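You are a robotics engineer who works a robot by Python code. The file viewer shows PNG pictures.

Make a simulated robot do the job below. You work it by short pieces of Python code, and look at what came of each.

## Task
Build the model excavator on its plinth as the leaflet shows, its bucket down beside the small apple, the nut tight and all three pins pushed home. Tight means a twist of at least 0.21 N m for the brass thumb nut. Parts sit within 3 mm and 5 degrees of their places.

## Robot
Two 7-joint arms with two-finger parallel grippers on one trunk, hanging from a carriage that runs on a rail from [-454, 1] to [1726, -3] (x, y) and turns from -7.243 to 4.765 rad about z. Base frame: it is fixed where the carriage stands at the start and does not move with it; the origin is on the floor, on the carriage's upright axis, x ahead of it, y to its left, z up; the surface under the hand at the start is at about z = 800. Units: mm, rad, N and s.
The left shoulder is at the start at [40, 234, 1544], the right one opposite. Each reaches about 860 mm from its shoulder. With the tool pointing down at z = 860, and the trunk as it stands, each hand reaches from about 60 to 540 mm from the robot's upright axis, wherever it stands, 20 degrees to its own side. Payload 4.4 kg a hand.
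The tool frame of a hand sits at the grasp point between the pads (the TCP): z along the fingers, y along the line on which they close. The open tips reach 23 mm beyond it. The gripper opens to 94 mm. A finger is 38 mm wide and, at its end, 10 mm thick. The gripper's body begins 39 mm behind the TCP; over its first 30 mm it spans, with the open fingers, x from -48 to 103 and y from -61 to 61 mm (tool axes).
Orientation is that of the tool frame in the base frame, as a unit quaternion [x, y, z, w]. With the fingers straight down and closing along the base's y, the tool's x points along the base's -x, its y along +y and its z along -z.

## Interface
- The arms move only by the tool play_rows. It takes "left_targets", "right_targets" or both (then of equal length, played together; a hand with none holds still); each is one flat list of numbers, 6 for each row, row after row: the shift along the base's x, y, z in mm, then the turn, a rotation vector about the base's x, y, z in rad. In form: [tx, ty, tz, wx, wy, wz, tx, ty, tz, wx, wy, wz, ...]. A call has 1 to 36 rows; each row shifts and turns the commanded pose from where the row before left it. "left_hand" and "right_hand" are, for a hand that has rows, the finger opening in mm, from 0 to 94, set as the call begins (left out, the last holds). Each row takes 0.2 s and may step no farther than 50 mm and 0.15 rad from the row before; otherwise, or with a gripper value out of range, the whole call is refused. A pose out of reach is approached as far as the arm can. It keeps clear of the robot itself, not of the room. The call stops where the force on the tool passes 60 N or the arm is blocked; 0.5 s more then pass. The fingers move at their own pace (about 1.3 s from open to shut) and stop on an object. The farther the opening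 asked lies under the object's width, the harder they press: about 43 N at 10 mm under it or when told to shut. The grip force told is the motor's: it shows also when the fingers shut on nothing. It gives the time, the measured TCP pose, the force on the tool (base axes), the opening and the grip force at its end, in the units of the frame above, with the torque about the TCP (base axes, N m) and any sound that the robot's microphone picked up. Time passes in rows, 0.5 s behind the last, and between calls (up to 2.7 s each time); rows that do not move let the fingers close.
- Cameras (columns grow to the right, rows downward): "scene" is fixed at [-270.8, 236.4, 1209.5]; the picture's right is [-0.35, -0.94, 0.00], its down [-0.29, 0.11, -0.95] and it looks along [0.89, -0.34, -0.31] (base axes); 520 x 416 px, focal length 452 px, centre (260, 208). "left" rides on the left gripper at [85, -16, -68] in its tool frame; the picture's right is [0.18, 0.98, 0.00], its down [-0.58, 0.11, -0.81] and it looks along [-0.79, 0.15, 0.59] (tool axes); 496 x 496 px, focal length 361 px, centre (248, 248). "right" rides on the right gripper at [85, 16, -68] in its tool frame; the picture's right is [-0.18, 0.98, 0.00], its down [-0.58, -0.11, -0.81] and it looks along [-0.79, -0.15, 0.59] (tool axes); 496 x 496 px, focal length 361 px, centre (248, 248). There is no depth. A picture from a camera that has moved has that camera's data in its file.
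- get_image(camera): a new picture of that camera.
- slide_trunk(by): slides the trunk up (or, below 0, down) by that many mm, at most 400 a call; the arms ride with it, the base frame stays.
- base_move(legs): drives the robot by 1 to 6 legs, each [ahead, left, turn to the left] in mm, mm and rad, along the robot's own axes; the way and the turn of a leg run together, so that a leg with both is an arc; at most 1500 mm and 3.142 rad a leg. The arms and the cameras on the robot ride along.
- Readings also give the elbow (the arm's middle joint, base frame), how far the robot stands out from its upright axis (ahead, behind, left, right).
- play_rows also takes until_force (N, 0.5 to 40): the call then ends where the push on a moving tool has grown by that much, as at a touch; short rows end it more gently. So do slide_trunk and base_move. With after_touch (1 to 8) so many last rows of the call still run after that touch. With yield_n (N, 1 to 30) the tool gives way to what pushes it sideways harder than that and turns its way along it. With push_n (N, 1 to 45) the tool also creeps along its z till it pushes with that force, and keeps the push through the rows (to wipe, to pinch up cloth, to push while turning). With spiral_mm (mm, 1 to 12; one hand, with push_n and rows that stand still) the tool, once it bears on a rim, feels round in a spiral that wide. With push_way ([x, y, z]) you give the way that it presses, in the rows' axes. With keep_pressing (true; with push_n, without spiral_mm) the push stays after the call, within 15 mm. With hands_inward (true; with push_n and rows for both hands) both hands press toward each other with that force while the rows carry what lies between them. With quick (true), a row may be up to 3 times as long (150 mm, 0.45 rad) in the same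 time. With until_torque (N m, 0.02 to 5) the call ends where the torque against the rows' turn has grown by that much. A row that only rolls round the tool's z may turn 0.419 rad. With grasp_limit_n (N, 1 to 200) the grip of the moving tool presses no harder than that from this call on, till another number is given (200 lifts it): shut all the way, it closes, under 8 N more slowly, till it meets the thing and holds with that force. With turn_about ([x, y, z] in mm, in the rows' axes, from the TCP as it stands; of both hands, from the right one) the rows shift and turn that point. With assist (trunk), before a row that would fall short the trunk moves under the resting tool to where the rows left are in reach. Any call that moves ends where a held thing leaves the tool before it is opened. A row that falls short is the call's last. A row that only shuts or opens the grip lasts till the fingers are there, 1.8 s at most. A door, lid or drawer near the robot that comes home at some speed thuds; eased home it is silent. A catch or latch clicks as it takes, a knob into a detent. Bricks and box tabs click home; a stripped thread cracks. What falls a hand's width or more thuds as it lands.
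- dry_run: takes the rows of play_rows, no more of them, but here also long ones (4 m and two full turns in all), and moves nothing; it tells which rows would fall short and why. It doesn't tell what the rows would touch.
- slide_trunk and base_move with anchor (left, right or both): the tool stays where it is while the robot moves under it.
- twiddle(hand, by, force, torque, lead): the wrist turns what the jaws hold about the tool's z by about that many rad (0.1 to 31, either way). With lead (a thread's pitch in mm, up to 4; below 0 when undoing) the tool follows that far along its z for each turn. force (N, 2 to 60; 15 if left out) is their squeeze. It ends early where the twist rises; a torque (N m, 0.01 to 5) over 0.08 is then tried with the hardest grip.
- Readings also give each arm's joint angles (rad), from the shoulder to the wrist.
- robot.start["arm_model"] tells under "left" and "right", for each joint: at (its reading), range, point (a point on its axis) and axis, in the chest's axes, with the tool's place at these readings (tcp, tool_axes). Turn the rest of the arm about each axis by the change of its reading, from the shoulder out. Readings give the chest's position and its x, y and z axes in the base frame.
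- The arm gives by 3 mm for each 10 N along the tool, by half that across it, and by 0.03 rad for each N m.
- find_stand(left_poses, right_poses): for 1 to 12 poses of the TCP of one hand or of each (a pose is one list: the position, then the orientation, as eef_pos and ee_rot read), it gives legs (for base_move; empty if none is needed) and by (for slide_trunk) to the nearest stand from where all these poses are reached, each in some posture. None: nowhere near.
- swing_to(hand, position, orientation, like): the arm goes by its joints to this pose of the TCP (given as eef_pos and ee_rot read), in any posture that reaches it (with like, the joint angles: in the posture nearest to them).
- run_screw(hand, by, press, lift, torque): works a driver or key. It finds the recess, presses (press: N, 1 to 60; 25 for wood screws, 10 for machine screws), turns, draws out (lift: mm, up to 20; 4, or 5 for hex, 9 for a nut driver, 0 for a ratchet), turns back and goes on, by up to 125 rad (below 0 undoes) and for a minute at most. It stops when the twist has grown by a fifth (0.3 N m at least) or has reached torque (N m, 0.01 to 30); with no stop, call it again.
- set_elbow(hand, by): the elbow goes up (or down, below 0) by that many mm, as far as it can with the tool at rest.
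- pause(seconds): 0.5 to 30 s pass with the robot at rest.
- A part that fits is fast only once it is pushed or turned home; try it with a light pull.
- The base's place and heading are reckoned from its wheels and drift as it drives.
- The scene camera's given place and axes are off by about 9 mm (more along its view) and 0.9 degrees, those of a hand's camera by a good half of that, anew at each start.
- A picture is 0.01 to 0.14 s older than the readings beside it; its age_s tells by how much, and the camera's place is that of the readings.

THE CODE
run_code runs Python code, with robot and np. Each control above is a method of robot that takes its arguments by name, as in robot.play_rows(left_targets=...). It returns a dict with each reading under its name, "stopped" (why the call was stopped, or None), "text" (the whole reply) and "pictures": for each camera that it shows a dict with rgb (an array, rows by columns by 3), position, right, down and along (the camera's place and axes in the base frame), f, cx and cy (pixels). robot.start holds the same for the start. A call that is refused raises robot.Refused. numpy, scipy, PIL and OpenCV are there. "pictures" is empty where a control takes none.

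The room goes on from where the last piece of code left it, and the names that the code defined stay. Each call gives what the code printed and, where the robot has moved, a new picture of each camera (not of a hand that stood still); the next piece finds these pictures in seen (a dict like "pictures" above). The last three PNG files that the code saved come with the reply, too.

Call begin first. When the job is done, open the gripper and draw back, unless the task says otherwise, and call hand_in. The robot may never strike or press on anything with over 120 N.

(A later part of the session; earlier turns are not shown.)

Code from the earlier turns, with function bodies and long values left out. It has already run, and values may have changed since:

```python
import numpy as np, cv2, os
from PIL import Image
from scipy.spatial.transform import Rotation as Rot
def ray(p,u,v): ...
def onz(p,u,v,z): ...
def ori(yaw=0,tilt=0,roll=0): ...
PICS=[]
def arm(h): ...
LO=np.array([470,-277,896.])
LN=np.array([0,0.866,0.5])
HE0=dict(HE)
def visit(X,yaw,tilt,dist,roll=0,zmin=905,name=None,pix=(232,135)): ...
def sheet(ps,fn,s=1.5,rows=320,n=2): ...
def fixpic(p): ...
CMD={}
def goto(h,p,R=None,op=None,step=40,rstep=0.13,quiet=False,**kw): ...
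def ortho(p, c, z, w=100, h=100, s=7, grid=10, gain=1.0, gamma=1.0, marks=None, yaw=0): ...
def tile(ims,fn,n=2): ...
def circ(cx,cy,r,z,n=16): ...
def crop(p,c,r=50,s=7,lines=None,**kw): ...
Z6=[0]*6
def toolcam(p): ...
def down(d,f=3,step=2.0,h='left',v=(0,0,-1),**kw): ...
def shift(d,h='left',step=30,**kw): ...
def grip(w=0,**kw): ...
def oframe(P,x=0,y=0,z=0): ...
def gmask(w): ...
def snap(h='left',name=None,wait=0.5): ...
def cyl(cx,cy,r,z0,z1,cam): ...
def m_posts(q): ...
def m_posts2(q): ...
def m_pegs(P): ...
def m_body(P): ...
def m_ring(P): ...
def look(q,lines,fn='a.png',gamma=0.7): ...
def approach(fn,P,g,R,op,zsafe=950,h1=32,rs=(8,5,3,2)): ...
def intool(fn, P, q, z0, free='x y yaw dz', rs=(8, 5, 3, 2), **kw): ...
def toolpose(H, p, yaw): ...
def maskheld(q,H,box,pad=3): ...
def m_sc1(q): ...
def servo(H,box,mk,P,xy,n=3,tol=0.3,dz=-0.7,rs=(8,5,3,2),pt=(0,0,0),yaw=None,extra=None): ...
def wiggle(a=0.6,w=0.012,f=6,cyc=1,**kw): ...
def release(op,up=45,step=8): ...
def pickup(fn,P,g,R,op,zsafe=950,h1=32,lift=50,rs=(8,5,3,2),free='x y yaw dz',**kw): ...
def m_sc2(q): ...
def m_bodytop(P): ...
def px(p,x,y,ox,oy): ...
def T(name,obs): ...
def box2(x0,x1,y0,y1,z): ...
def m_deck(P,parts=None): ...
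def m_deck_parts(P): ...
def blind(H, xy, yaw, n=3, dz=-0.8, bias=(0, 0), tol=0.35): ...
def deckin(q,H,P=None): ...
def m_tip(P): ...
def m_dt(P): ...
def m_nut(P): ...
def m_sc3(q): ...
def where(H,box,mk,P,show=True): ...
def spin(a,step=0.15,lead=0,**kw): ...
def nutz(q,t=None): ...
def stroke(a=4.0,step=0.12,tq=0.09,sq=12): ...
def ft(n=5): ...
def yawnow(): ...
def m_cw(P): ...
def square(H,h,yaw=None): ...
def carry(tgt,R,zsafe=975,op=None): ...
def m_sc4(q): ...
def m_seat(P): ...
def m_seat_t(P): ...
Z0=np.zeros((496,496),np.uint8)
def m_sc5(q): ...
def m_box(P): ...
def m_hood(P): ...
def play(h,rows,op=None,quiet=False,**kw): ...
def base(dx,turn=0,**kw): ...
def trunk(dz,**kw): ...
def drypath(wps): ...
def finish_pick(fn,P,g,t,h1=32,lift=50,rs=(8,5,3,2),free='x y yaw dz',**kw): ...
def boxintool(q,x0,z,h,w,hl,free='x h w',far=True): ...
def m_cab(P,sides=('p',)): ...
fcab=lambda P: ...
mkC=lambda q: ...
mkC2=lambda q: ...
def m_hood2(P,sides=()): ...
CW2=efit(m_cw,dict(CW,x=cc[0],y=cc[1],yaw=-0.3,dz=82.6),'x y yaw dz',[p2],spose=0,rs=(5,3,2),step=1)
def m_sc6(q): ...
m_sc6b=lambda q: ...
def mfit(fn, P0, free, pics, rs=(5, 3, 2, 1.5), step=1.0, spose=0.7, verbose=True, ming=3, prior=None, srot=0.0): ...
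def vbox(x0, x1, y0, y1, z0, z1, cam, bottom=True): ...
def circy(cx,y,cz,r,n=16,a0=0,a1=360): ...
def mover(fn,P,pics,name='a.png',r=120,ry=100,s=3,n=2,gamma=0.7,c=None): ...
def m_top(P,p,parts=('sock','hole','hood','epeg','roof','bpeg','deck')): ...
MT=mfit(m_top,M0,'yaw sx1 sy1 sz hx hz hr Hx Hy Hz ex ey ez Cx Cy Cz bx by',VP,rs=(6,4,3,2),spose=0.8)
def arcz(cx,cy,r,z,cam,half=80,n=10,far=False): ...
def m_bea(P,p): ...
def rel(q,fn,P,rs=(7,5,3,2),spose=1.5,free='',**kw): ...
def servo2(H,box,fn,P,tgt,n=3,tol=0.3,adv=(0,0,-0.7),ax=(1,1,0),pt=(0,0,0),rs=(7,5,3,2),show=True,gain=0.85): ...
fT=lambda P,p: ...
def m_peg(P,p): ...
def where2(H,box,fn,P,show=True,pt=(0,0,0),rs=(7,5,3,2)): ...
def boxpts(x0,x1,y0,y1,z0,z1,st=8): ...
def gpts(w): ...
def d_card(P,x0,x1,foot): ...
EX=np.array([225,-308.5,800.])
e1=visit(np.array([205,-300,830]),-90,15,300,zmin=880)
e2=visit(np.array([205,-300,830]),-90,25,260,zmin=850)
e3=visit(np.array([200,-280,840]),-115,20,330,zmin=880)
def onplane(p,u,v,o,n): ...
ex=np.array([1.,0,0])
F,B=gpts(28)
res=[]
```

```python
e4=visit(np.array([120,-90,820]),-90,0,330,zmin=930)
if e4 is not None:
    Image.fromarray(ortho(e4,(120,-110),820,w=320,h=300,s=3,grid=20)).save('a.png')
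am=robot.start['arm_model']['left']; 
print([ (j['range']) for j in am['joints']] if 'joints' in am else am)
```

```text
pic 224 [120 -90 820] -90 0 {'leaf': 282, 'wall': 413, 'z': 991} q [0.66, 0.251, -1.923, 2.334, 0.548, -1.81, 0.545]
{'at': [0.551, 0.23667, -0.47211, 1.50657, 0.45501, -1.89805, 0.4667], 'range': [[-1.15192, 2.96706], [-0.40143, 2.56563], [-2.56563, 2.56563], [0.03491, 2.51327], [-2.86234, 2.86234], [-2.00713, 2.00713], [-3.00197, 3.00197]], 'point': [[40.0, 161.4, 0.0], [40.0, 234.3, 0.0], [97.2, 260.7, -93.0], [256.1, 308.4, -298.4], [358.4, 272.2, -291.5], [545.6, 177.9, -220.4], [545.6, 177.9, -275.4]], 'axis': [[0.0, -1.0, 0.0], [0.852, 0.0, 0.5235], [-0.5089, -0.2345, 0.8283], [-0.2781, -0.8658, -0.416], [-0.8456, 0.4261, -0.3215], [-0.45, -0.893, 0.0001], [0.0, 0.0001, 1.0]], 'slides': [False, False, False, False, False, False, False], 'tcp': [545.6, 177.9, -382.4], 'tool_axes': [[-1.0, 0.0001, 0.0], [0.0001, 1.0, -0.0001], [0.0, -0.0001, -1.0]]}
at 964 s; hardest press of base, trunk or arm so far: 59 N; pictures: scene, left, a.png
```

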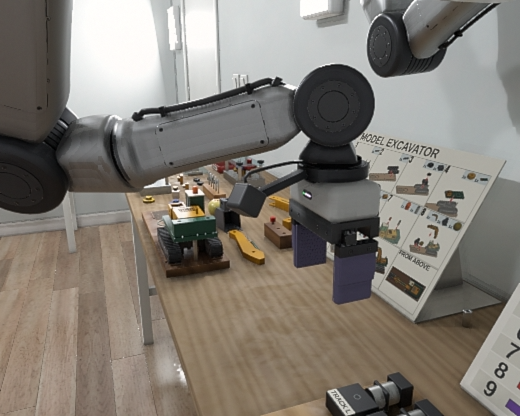

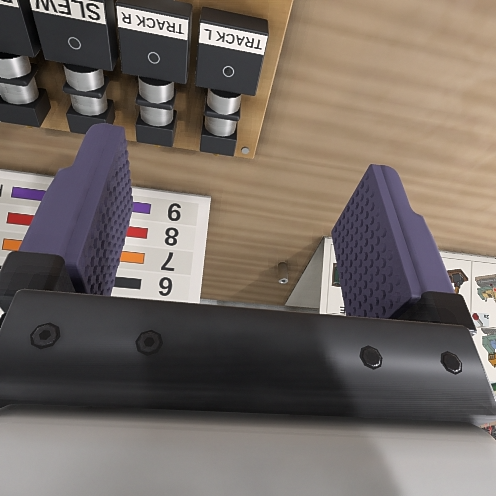

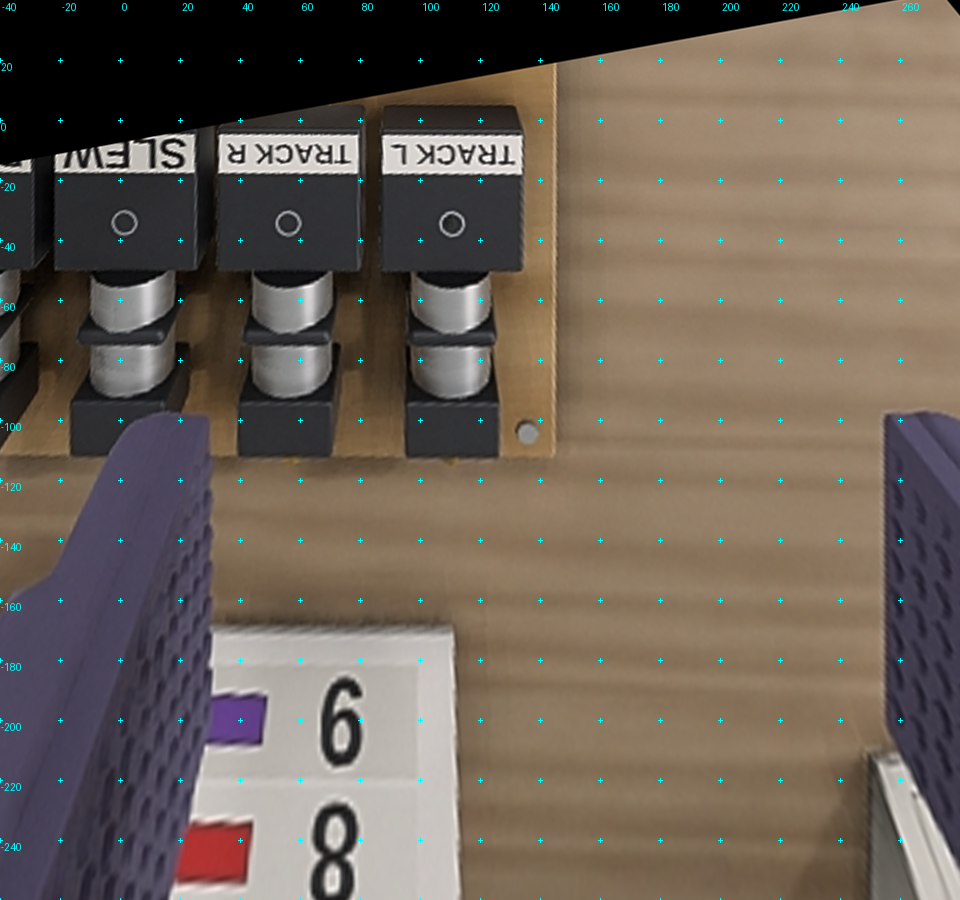

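```python
goto('left',[330,-20,1040],ori(-90),op=28,quiet=True)
trunk(-70)
Re=ori(112,-60); gpe=np.array([-8,0,15.]); te=EX+[0,0,20]-Re@gpe; print(te, Re[:,2])
wp=[(np.array([330,-20,980.]),ori(-140,-15)),(np.array([330,-40,970.]),ori(-195,-40)),(np.array([300,-100,940.]),Re),(te+[-35,95,45],Re),(te+[-12,35,10],Re),(te,Re)]
ok=drypath(wp)
print(robot.find_stand(left_poses=[list(te)+list(Rot.from_matrix(Re).as_quat())]) ['text'])
```

```text
left p [329.2 -17.1 968.5] yaw -90.1 z [-0.003  0.    -1.   ] F [0.2, -0.6, -1.0] T [-0.01, 0.0, 0.0] w 34.7 gf 0.1 | stop: None 
left q [0.949, 0.283, -1.62, 1.99, 0.935, -1.614, 0.133] elbow [345.7, 310.9, 1133.7] out [696.0, 94.0, 367.0, 320.0] base [8.7, -1.4, 0.007] chest [10.6, -1.1, 1352.7]
[ 221.632 -300.164  834.428] [ 0.324 -0.803 -0.5  ]
18 rows: every row is in reach
legs: []
by: -100.0
at 967 s; hardest press of base, trunk or arm so far: 59 N; pictures: scene, right, left
```

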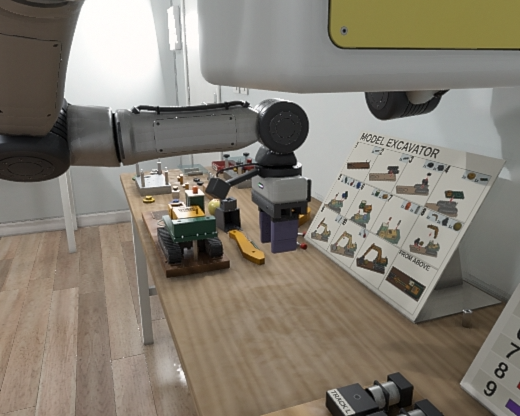

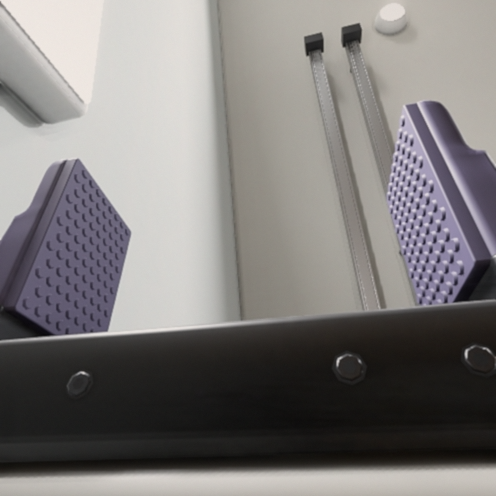

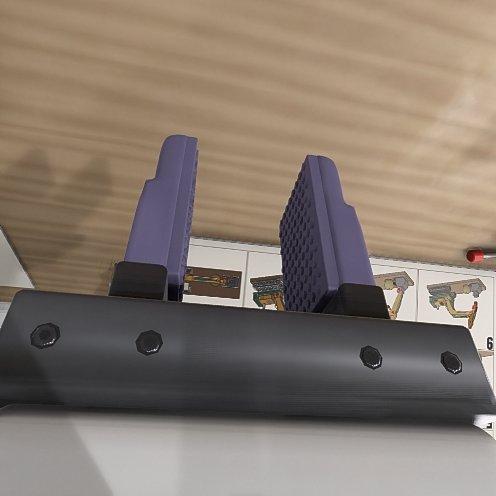

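```python
for p_,R_ in wp[:3]:
    r=goto('left',p_,R_,step=25,quiet=True); assert not r['stopped']; arm('left')
r=goto('left',[200,-170,900],Re,step=15,quiet=True,until_force=5); arm('left')
q=snap()
def gclear(tp,R,w=28):
    F,B=gpts(w); P=tp+np.r_[F,B]@R.T
    return round(d_card(P,260,675,-235).min()),round(d_card(P,-200,112,-190).min()),round(P[:,2].min())
for t_ in np.linspace(0,1,6): 
    p_=CMD['left'][0]*(1-t_)+(te+[-12,35,10])*t_; print(p_.round(0),gclear(p_,Re))
print(gclear(te,Re))
```

```text
left q [1.154, 0.154, -1.861, 2.005, 0.92, -1.679, -0.501] elbow [387.8, 263.4, 1191.9] out [696.0, 94.0, 334.0, 320.0] base [8.7, -1.4, 0.007] chest [10.4, -1.0, 1352.7]
left q [1.34, 0.009, -2.274, 2.124, 0.354, -1.527, -0.923] elbow [409.2, 216.6, 1246.4] out [696.0, 94.0, 305.0, 319.0] base [8.7, -1.4, 0.007] chest [10.3, -1.0, 1352.7]
left q [1.121, 0.216, -2.239, 1.988, -0.442, -0.81, -1.471] elbow [374.1, 291.0, 1170.9] out [696.0, 94.0, 364.0, 320.0] base [8.7, -1.4, 0.007] chest [10.3, -1.1, 1352.4]
left q [0.88, -0.007, -2.26, 1.857, -0.454, -0.997, -1.546] elbow [327.1, 208.8, 1096.3] out [696.0, 94.0, 304.0, 320.0] base [8.7, -1.4, 0.007] chest [10.3, -1.1, 1352.4]
[ 200. -170.  900.] (97, 79, 872)
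[ 202. -189.  889.] (75, 70, 861)
[ 204. -208.  878.] (54, 53, 850)
[ 206. -227.  867.] (34, 39, 839)
[ 208. -246.  856.] (20, 24, 828)
[ 210. -265.  844.] (20, 18, 817)
(14, 18, 807)
at 980 s; hardest press of base, trunk or arm so far: 59 N; pictures: scene, left
```

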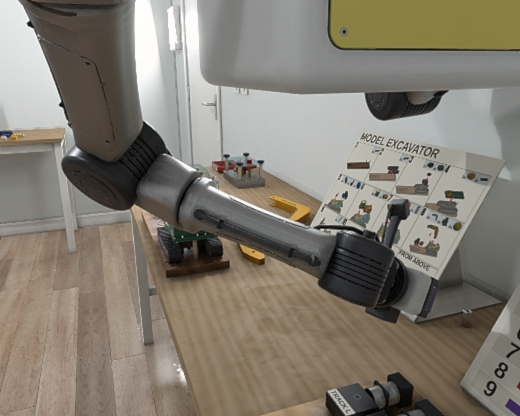

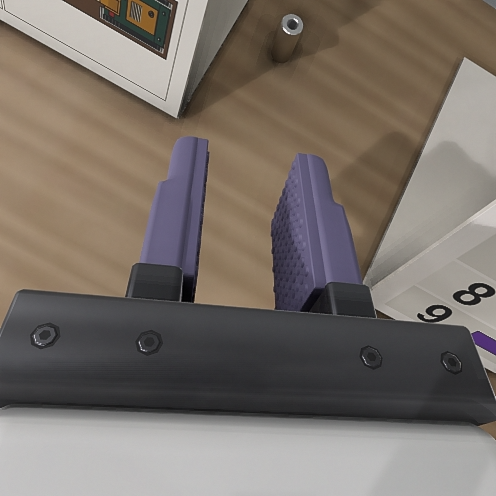

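```python
qa=q
r=goto('left',te+[-16,45,18],Re,step=8,quiet=True,until_force=4); print(r['stopped']); arm('left')
qb=snap()
def m_tube(P,p,side=True):
    cam=p['position']; z=800+P.get('dz',0)
    s=circ(P['x'],P['y'],P['r']-0.3,z+P['h'],16)+circ(P['x'],P['y'],P['ri'],z+P['h'],12)
    if side: s+=cyl(P['x'],P['y'],P['r'],z+1,z+P['h']-1,cam)
    return np.array(s)
TU=mfit(m_tube,dict(x=225,y=-308.5,r=6.3,ri=3.2,h=28,dz=0),'x y r ri h',[e1,e2,e3,qa,qb],spose=0.8,step=0.5,rs=(5,3,2))
mover(m_tube,TU,[e1,e2,e3,qa,qb],r=35,ry=35,s=7,n=3)
```

```text
None
left q [0.703, -0.157, -2.149, 1.477, -0.456, -0.799, -1.607] elbow [271.6, 148.9, 1063.4] out [696.0, 94.0, 300.0, 320.0] base [8.7, -1.4, 0.007] chest [10.4, -1.0, 1353.0]
x=225.21(0.37) y=-309.79(1.00) r=6.64(0.04) ri=3.21(0.03) h=27.09(0.89) | n [201, 210, 200, 211, 219] rms 0.27 off [[0.1, -0.1, 0.6], [-0.2, -0.6, 1.1], [0.1, -0.2, -0.0], [0.0, 0.7, -0.0], [0.0, 0.2, -1.6]]
at 985 s; hardest press of base, trunk or arm so far: 59 N; pictures: scene, left, a.png
```

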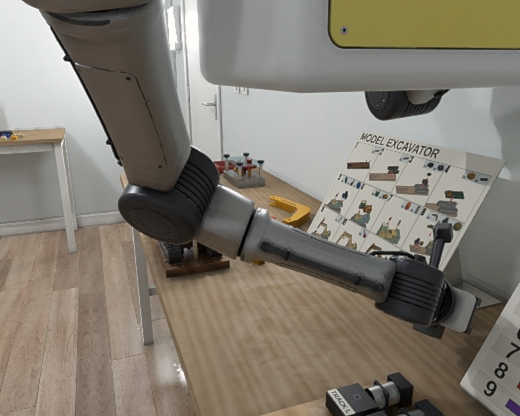

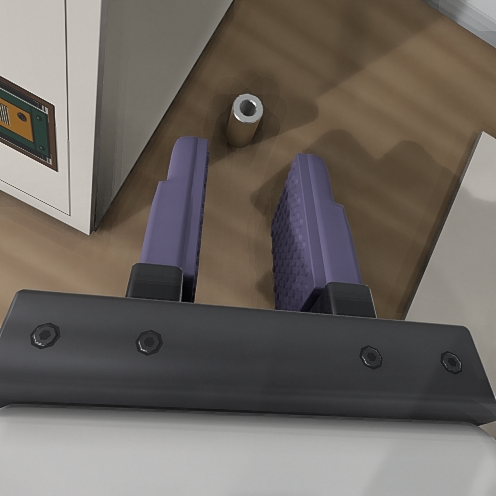

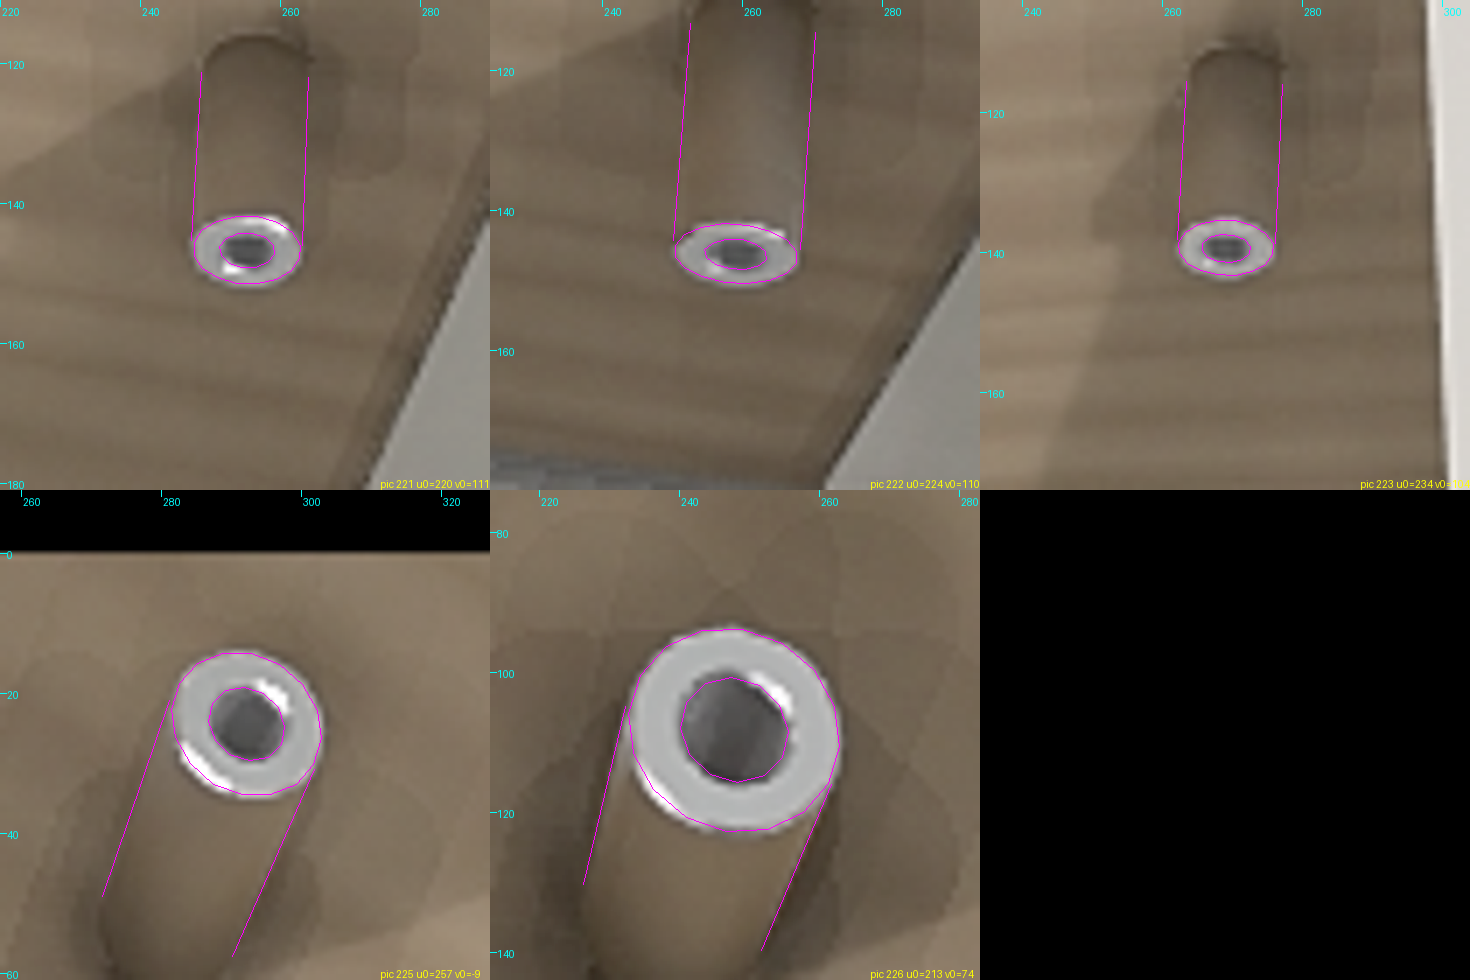

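```python
TU['r']=6.6
te=np.array([TU['x'],TU['y'],820])-Re@gpe
r=goto('left',te+[-3,7,2],Re,step=5,quiet=True,until_force=3); print(r['stopped'])
q=snap(); T2=mfit(lambda P,p:m_tube(P,p,False),TU,'x y',[dict(q,mask=Z0)],spose=0,step=0.5,rs=(6,4,2))
print('in tool',q['TR'].T@(np.array([T2['x'],T2['y'],820])-q['TP']))
look(q,m_tube(T2,q))
```

```text
None
x=224.59(0.03) y=-309.49(0.03) | n [116] rms 0.42 off [[-0.0, 0.0, 0.0]]
in tool [-7.805 -0.628 22.991]
at 987 s; hardest press of base, trunk or arm so far: 59 N; pictures: scene, left, a.png
```

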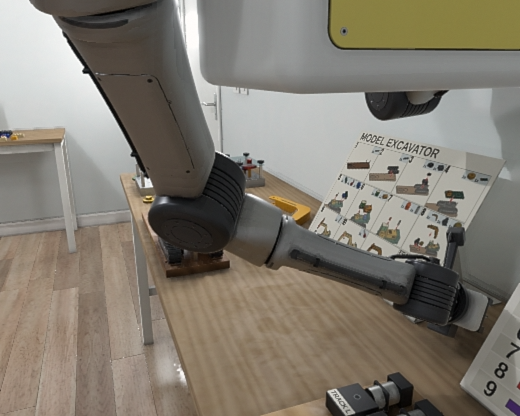

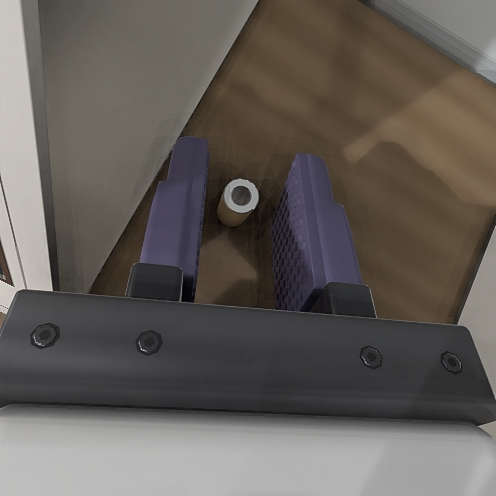

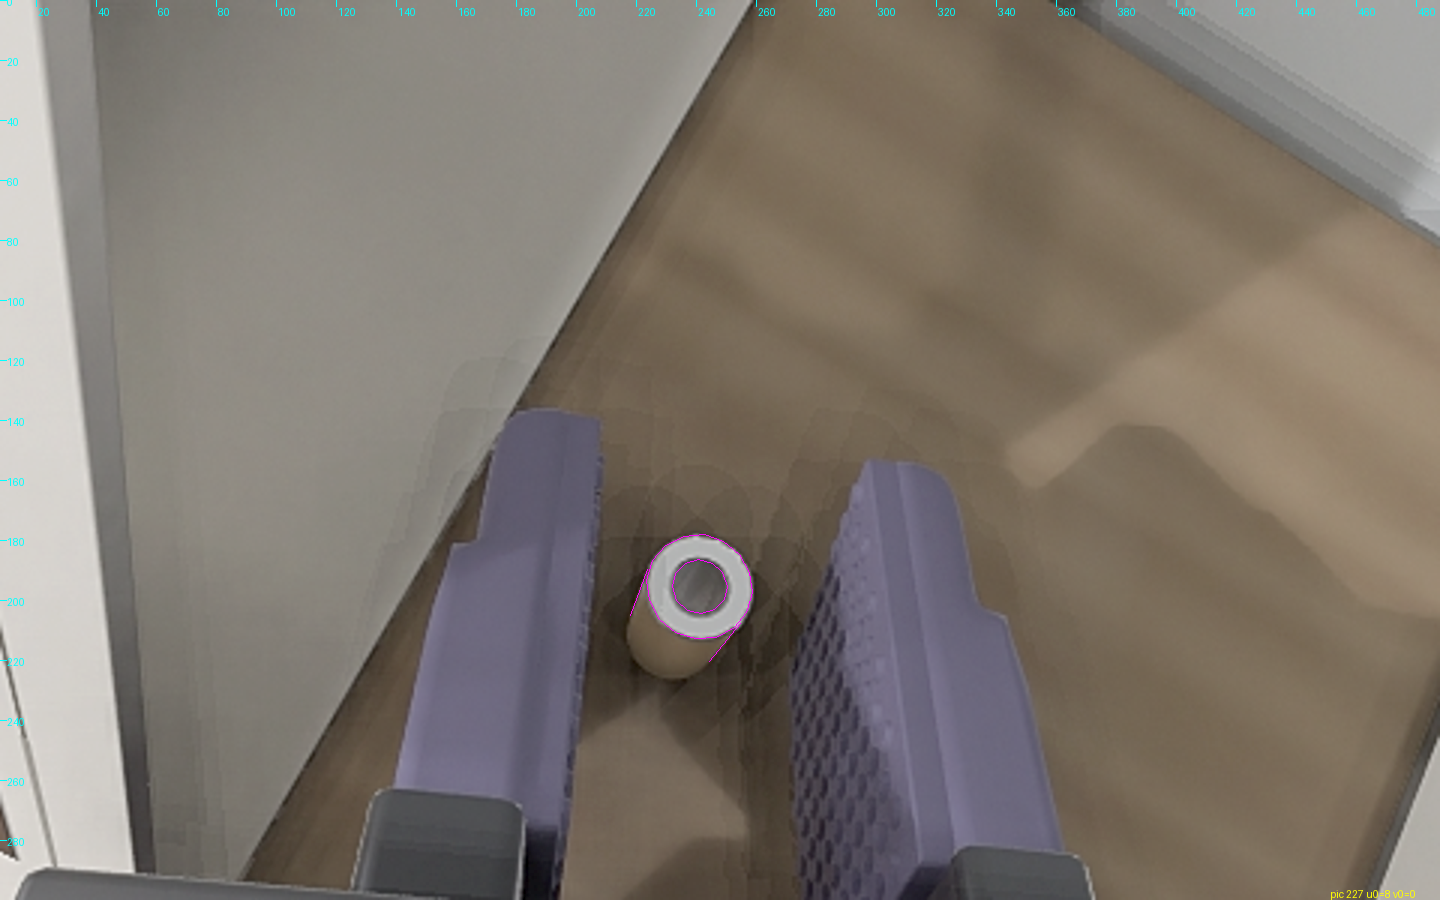

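```python
e=q['TR']@(np.array([-7.805,-0.628,22.99])-gpe); print(e)
r=shift(e,step=2,quiet=True,until_force=3); print(r['stopped'])
assert not r['stopped']
grip(0,grasp_limit_n=20); q1=snap(); print(q1['TP'])
shift([-2,3,10],step=4,quiet=True,until_force=4)
r=shift([-14,45,12],step=8,quiet=True,until_force=4); print(r['stopped'])
r=goto('left',[200,-170,900],Re,step=12,quiet=True,until_force=5); print(r['stopped'])
q=snap(); q['mask']=Z0
d=q['TP']-q1['TP']
T3=mfit(lambda P,p:m_tube(P,p,False),dict(T2,x=T2['x']+d[0],y=T2['y']+d[1],dz=d[2]),'x y',[q],spose=0,step=0.5,rs=(8,5,3,2))
top_t=q['TR'].T@(np.array([T3['x'],T3['y'],800+T3['dz']+T3['h']])-q['TP']); print('top in tool',top_t,'axis at grasp',q1['TR'].T@[0,0,1])
mover(m_tube,T3,[q],r=50,ry=50,s=8,n=1)
```

```text
[ 3.19  -6.275 -3.836]
None
left p [ 221.9 -303.2  831.6] yaw 111.9 z [ 0.319 -0.804 -0.502] F [-0.6, 0.6, 0.7] T [-0.02, -0.01, 0.01] w 11.5 gf 18.6 | stop: None 
[ 221.432 -302.522  832.354]
None
None
x=202.25(0.03) y=-180.36(0.03) | n [101] rms 0.39 off [[-0.0, 0.0, 0.0]]
top in tool [ 0.101  0.068 10.678] axis at grasp [ 0.864  0.006 -0.503]
at 999 s; hardest press of base, trunk or arm so far: 59 N; pictures: scene, left, a.png
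```

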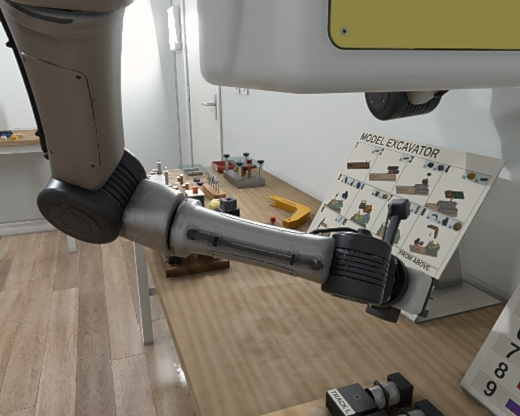

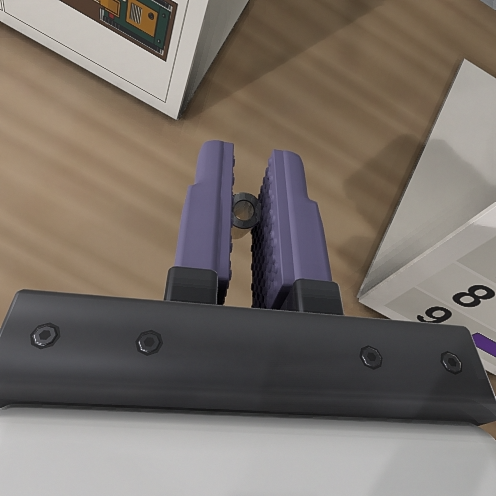

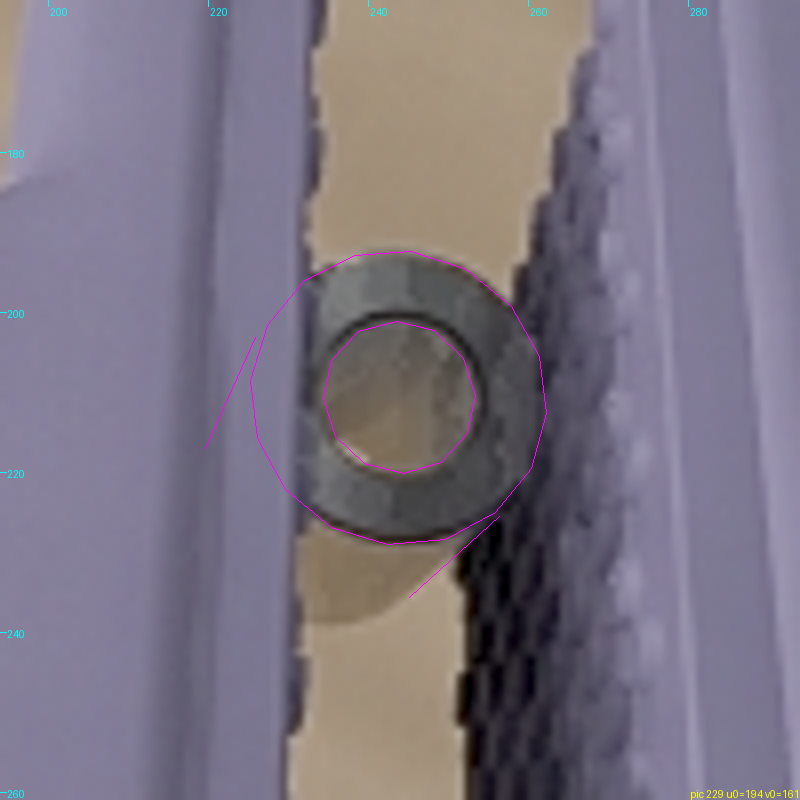

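```python
ax=q1['TR'].T@[0,0,1.]; ax[1]=0; ax/=np.linalg.norm(ax)
Hrot=np.c_[np.cross([0,1,0],ax),[0,1,0],ax]
HE=(top_t*[1,0,1]-ax*27.2,Hrot); print(HE)
goto('left',[300,-100,950],Re,step=25,quiet=True)
goto('left',[380,0,1000],Re,step=25,quiet=True)
trunk(40)
base(190)
ep=oframe(MT,MT['ex'],MT['ey'],934)
tp=ep-Re@HE[0]; print(tp,Re@HE[1])
ok=drypath([(np.r_[tp[:2],1030],Re),(tp,Re),(tp-[0,0,22],Re)])
```

```text
(array([-23.41 ,   0.   ,  24.354]), array([[-0.503,  0.   ,  0.864],
       [ 0.   ,  1.   ,  0.   ],
       [-0.864,  0.   , -0.503]]))
left p [ 376.9   -0.4 1040.5] yaw 111.9 z [ 0.32  -0.803 -0.503] F [-1.4, 0.6, -0.2] T [-0.01, -0.02, 0.0] w 11.4 gf 17.8 | stop: None 
left q [1.223, 0.597, -2.082, 2.121, -0.288, -0.504, -1.691] elbow [350.0, 423.4, 1266.0] out [696.0, 94.0, 500.0, 319.0] base [8.7, -1.4, 0.007] chest [10.1, -0.6, 1390.9]
left p [ 567.2   -2.2 1040.1] yaw 111.6 z [ 0.315 -0.805 -0.502] F [0.2, -0.1, -0.9] T [0.0, -0.01, 0.0] w 11.4 gf 18.0 | stop: None 
left q [1.223, 0.595, -2.08, 2.119, -0.288, -0.503, -1.689] elbow [539.8, 419.4, 1265.6] out [697.0, 94.0, 499.0, 319.0] base [201.5, 3.5, -0.003] chest [198.9, -0.1, 1390.5]
['hardest press of base, trunk or arm so far: 59 N']
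[636.202  49.286 966.451] [[-0.375 -0.927 -0.001]
 [ 0.927 -0.375  0.003]
 [-0.003  0.     1.   ]]
5 rows: every row is in reach
at 1005 s; hardest press of base, trunk or arm so far: 59 N; pictures: scene, right, left
```

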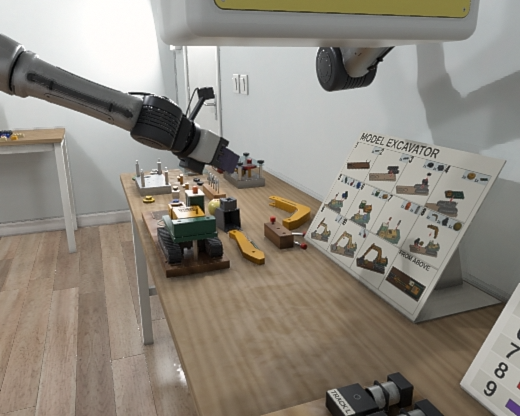

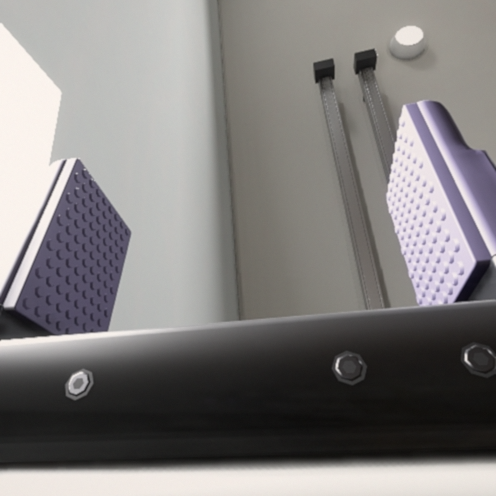

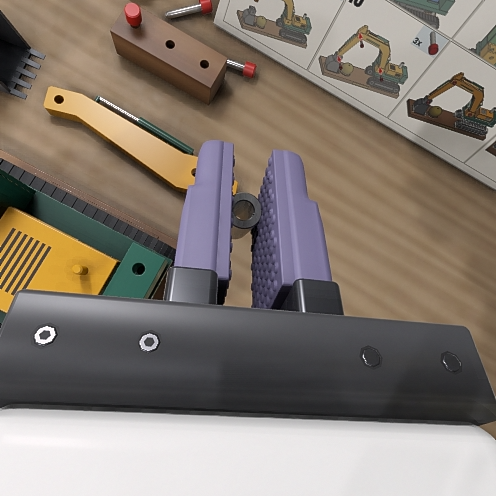

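```python
hz=Re[:,2]*[1,1,0]; hz/=np.linalg.norm(hz)
goto('left',np.r_[(tp-14*hz)[:2],1030],Re,step=25,quiet=True)
goto('left',tp-14*hz+[0,0,8],Re,step=15,quiet=True)
goto('left',tp-14*hz,Re,step=3,quiet=True)
def fH(P,p):
    a=m_top(P,p,('hood','roof')); return np.concatenate([a[:4],a[-4:],np.array(m_cw(CW2))])
bxE=((-7,7),(-7,7),(0,27))
q,o=where2(HE,bxE,fH,MT); print(ep-14*hz)
```

```text
Traceback (most recent call last):
  File "code139", line 2, in where2
    q=snap()
  File "code34", line 14, in snap
    if h=='left': p['mask']=gmask(p['w'])
                            ~~~~~^^^^^^^^
  File "code34", line 4, in gmask
    tc=toolcam(PICS[-1]); M=np.zeros((496,496),np.uint8)
  File "code31", line 8, in toolcam
    q=dict(p); t,Rc=HE['left']; q['position']=t; q['right'],q['down'],q['along']=Rc.T; return q
                    ~~^^^^^^^^
TypeError: tuple indices must be integers or slices, not str
at 1010 s; hardest press of base, trunk or arm so far: 59 N; pictures: scene, left
```

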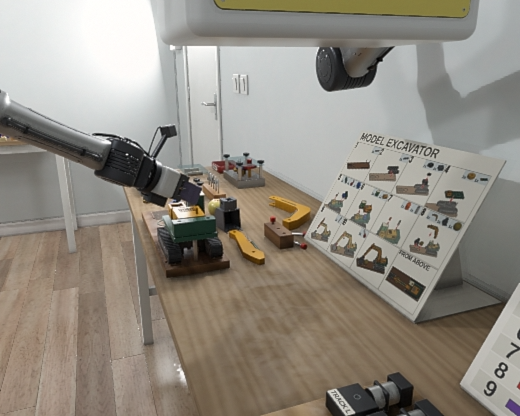

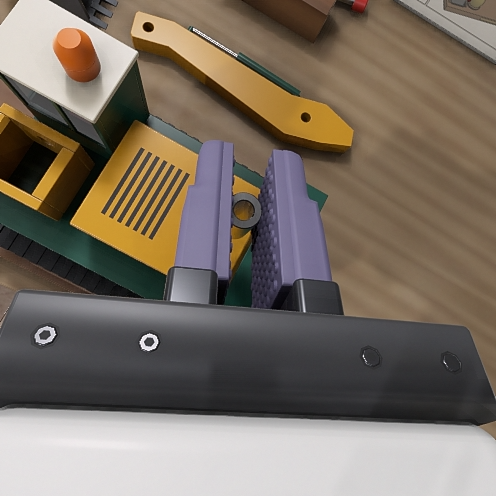

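```python
HX=HE
p=PICS[228]; print(p['id'],len(PICS))
HE={'left':(p['TR'].T@(p['position']-p['TP']),p['TR'].T@np.c_[p['right'],p['down'],p['along']])}
p=PICS[180]; print(HE['left'][0],p['TR'].T@(p['position']-p['TP']))
import types,builtins
def names(c):
    s=set(c.co_names)
    for k in c.co_consts:
        if isinstance(k,types.CodeType): s|=names(k)
    return s
used={}
for n,f in list(globals().items()):
    if isinstance(f,types.FunctionType) and f.__globals__ is globals():
        for m in names(f.__code__):
            if m in globals() and not isinstance(globals()[m],(types.FunctionType,types.ModuleType,type)): used.setdefault(m,[]).append(n)
print(used)
```

```text
228 231
[ 89.83  -15.096 -72.921] [ 89.83  -15.096 -72.921]
{'R0': ['ori', 'intool', 'square'], 'S': ['upd', 'pose', 'brief', 'chest', 'arm', 'visit', '_snap', 'servo', 'where', 'f', 'servo2', 'where2'], 'CMD': ['goto', 'resync', 'fine', 'shift', '_snap2', 'approach', 'spin', 'stroke', 'carry', '_play', 'drypath'], 'robot': ['dry', 'swingq', 'reach', '_snap', 'mean_f', 'ft', '_play', 'base', 'trunk', 'drypath'], 'AM': ['fk'], 'CAMPOS': ['campose'], 'LU': ['panelc', 'rect', 'rect2px'], 'LO': ['panelc', 'clear_leaf', 'clear', 'rect2px'], 'GP': ['clear_leaf'], 'LN': ['clear_leaf', 'clear', 'd_card'], 'HE': ['lookpose', 'sethe', 'toolcam'], 'GP2': ['clear'], 'MASK': ['hole', 'efit', 'mfit'], 'keys': ['resid'], 'VIEWS': ['resid'], 'OBS': ['resid'], 'ys': ['rect2px'], 'sres': ['rect2px'], 'xs': ['rect2px'], 'x': ['BA', 'efit', 'mfit'], 'HE0': ['_bp', 'fixpic', 'sethe'], 'HX': ['fixpic', 'sethe'], 'PICS': ['_snap', 'gmask'], 'Z6': ['grip', 'wiggle'], 'G': ['m_sc1'], 'CB': ['m_sc2'], 'DP': ['deckin'], 'AX': ['nutz', 'stroke'], 'D2': ['stroke'], 'NB': ['stroke'], 'HN': ['stroke'], 'ST': ['m_seat_t'], 'Z0': ['boxintool'],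 'CW2': ['m_sc6', 'm_sc6b', 'fH'], 'M0': ['m_top']}
at 1010 s; hardest press of base, trunk or arm so far: 59 N; pictures: none, as the robot has not moved
```

```python
HT=HX
t0,Rc0=HE0['left']; t_,Rc_=HE['left']
HX=np.r_[Rc0.T@(t_-t0),Rot.from_matrix(Rc0.T@Rc_).as_rotvec()]; print(HX)
HX_SAVE=HX.copy()
chk=dict(PICS[180]); pos=chk['position'].copy(); al=chk['along'].copy(); fixpic(chk); print(chk['position']-pos,chk['along']-al)
q,o=where2(HT,bxE,fH,MT); print(ep-14*hz)
```

```text
[ 1.862  0.307 -5.597  0.007 -0.003  0.005]
[ 0. -0.  0.] [-0.  0. -0.]
obj [634.56  51.89 935.72] tool [630.7  61.3 967.3] F [-0.03, -0.16, 0.18] T [0.0, -0.01, 0.01]
[634.474  53.564 934.   ]
at 1010 s; hardest press of base, trunk or arm so far: 59 N; pictures: scene, a.png
```

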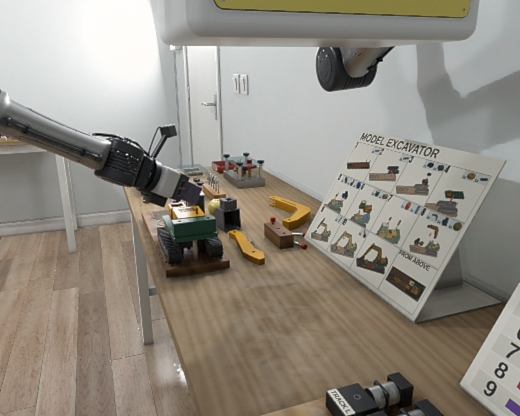

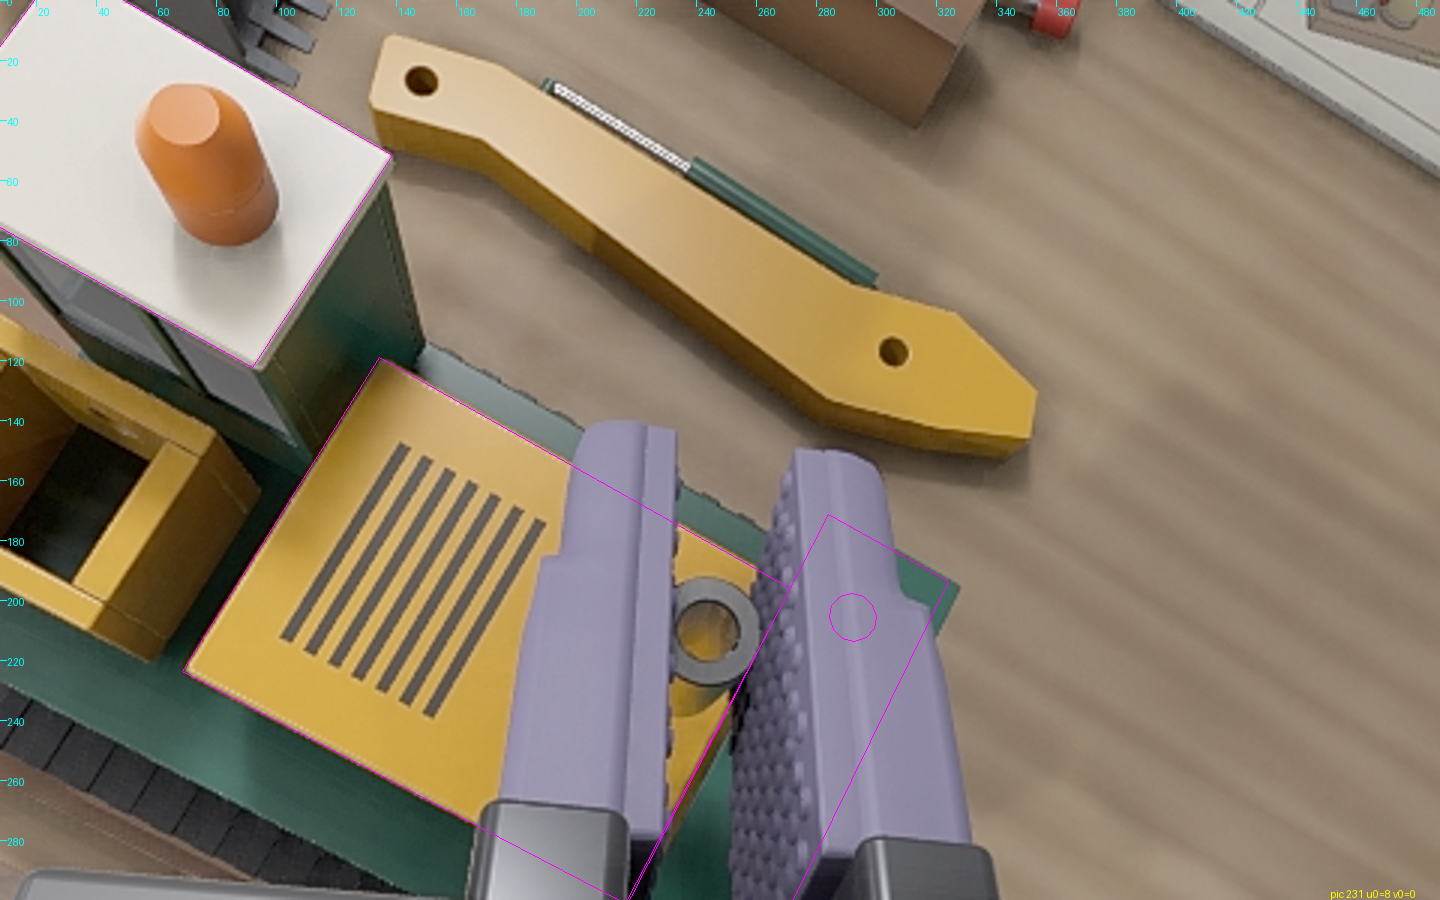

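```python
def fH(P,p):
    a=m_top(P,p,('hood','roof')); return np.concatenate([a[:4],a[-4:]])
shift((ep-o)*[1,1,0]+[0,0,-1],step=5,quiet=True)
q,o=servo2(HT,bxE,fH,MT,ep,n=3,adv=(0,0,-0.5))
r=down(22,2.5,step=0.65,quiet=True); print(r['stopped'],r.get('heard'))
q,o=where2(HT,bxE,fH,MT)
```

```text
servo 0 obj [638.96  40.65 935.01] err [ 0.76 -0.06 -0.  ] off [-0.5  0.9 -1.1] F [-0.01, -0.12, -0.04]
servo 1 obj [639.89  40.21 934.99] err [-0.18  0.37 -0.  ] off [-0.9  0.4 -0.2] F [-0.59, 0.18, 0.08]
servo 2 obj [639.88  40.21 934.11] err [-0.16  0.38 -0.  ] off [-0.2  0.1 -1.8] F [-0.11, -0.23, 0.28]
servo 3 obj [640.19  41.13 933.08] err [-0.48 -0.54  0.  ] off [-1.2  0.6 -0.9] F [0.01, 0.24, -0.01]
left p [635.5  50.2 959.4] yaw 112.1 z [ 0.327 -0.804 -0.497] F [0.4, 0.0, 0.7] T [-0.01, 0.03, -0.01] w 11.4 gf 18.3 | stop: stopped in row 13 (left hand): the force on the tool changed by as much as was asked; the commanded pose now lies on the row's line, as far along as the tool got 
   !! ["stopped in row 13 (left hand): the force on the tool changed by as much as was asked; the commanded pose now lies on the row's line, as far along as the tool got"]
stopped in row 13 (left hand): the force on the tool changed by as much as was asked; the commanded pose now lies on the row's line, as far along as the tool got None
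obj [639.34  41.   927.89] tool [634.6  49.8 960.4] F [-0.01, 0.06, 0.34] T [-0.01, -0.02, 0.03]
at 1018 s; hardest press of base, trunk or arm so far: 59 N; pictures: scene, left, a.png
```

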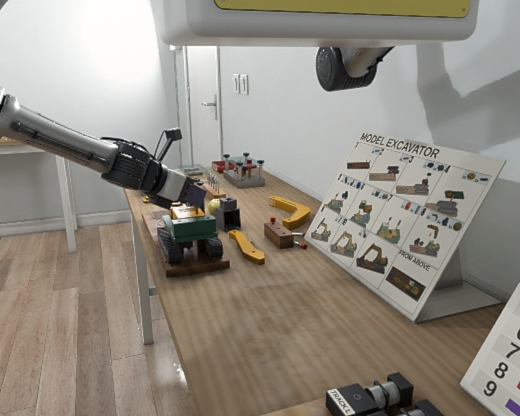

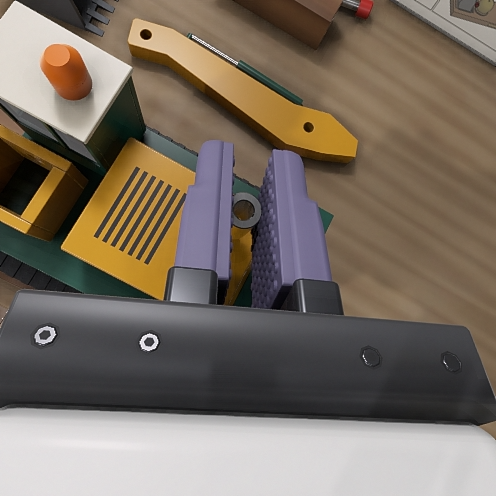

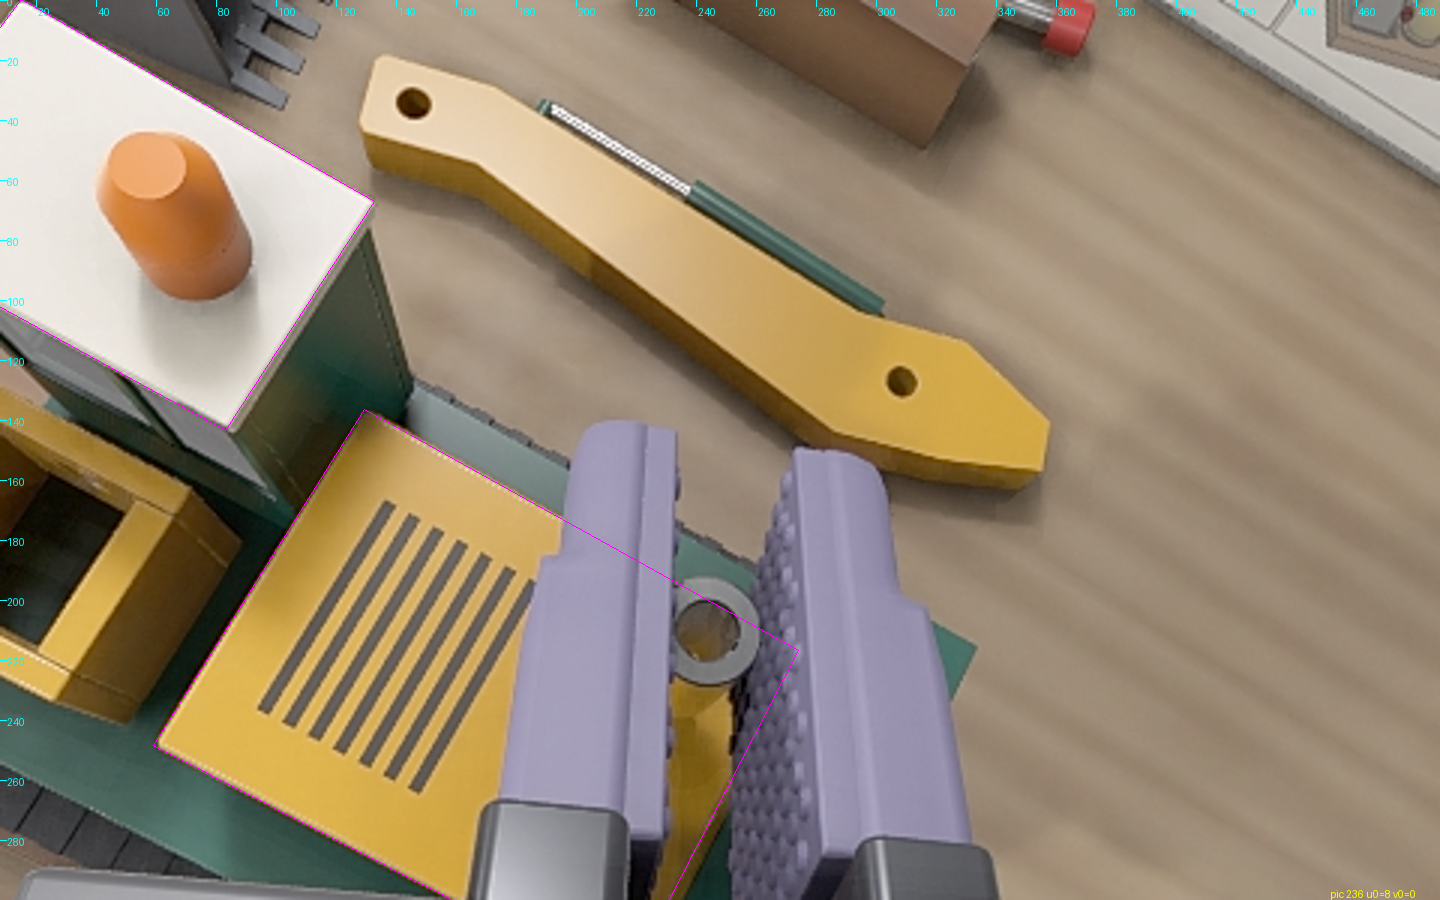

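```python
tc=toolcam(PICS[229])
def tube_t(P,p,bot=True):
    a=np.radians(P['a']); ax=np.array([np.cos(a),0,-np.sin(a)]); top=np.array([P['x'],P['y'],P['z']]); u=np.cross([0,1,0],ax); v=np.array([0,1.,0])
    def cc(c,r,a0,a1,n):
        t=np.radians(np.linspace(a0,a1,n+1)); Q=c+r*(np.cos(t)[:,None]*u+np.sin(t)[:,None]*v); return [np.array([Q[i],Q[i+1]]) for i in range(n)]
    return np.array(cc(top,P['r'],-50,60,8)+cc(top,P['r'],120,230,8)+cc(top-ax*P['h'],P['r'],-10,50,8))
Pt=mfit(tube_t,dict(x=0.1,y=0,z=10.7,a=30.2,r=6.3,h=27.2),'z a',[dict(tc,mask=Z0)],spose=0,step=0.3,rs=(4,3,2),ming=1.5)
tile([crop(tc,(243,212),35,10,lines=tube_t(Pt,tc)),crop(toolcam(PICS[236]),(243,212),35,10,lines=tube_t(Pt,tc),gamma=0.7)],'a.png')
```

```text
z=10.65(0.03) a=30.28(0.10) | n [103] rms 0.32 off [[0.0, 0.0, -0.0]]
at 1018 s; hardest press of base, trunk or arm so far: 59 N; pictures: a.png
```

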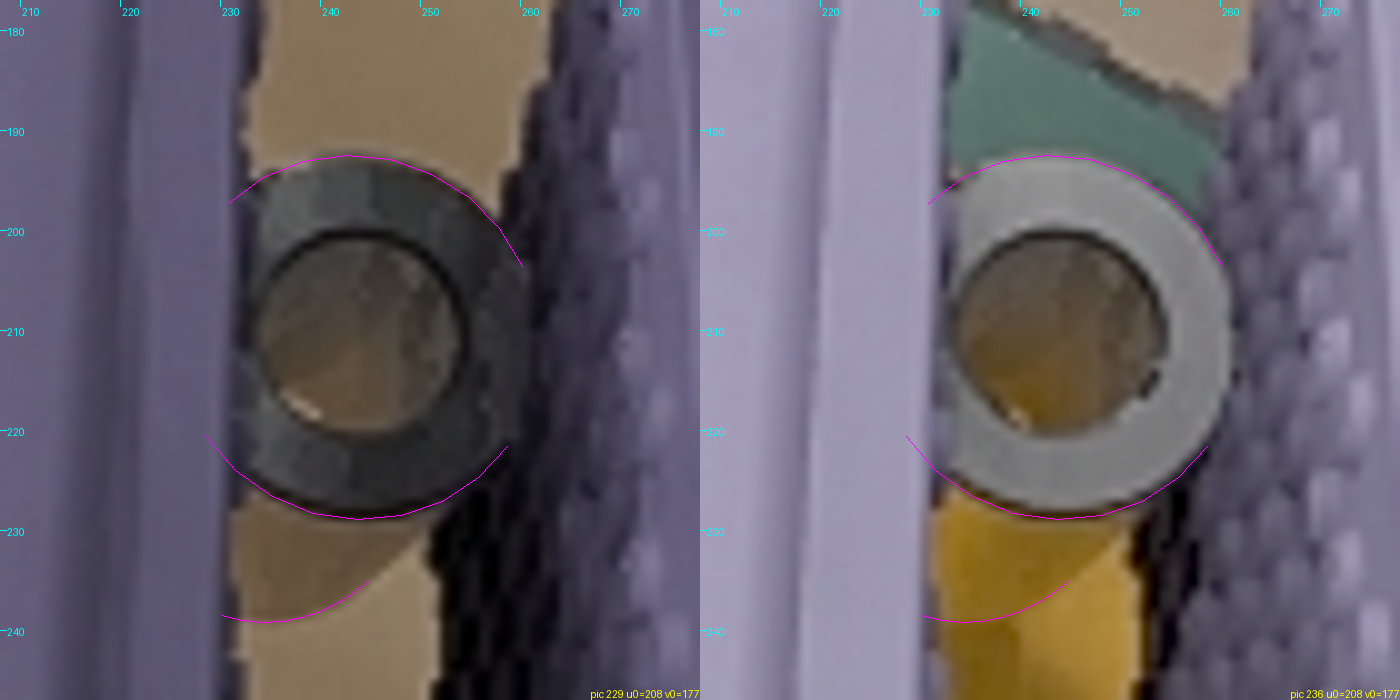

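```python
r=play('left',[Z6]*10,push_n=5,spiral_mm=2,push_way=[0,0,-1])
q,o=where2(HT,bxE,fH,MT)
```

```text
left p [634.5  50.4 945.3] yaw 111.4 z [ 0.319 -0.809 -0.493] F [3.0, -2.1, 5.4] T [-0.09, -0.06, -0.01] w 11.4 gf 18.1 | stop: None {'heard': 'pop'}
   !! ['the left tool went since the first touch: [-1.0, 0.6, -0.1]', 'heard: pop']
obj [639.47  40.95 914.34] tool [634.4  50.5 946.2] F [2.01, -2.51, 5.74] T [-0.11, -0.08, 0.06]
at 1037 s; hardest press of base, trunk or arm so far: 59 N; pictures: scene, left, a.png
```

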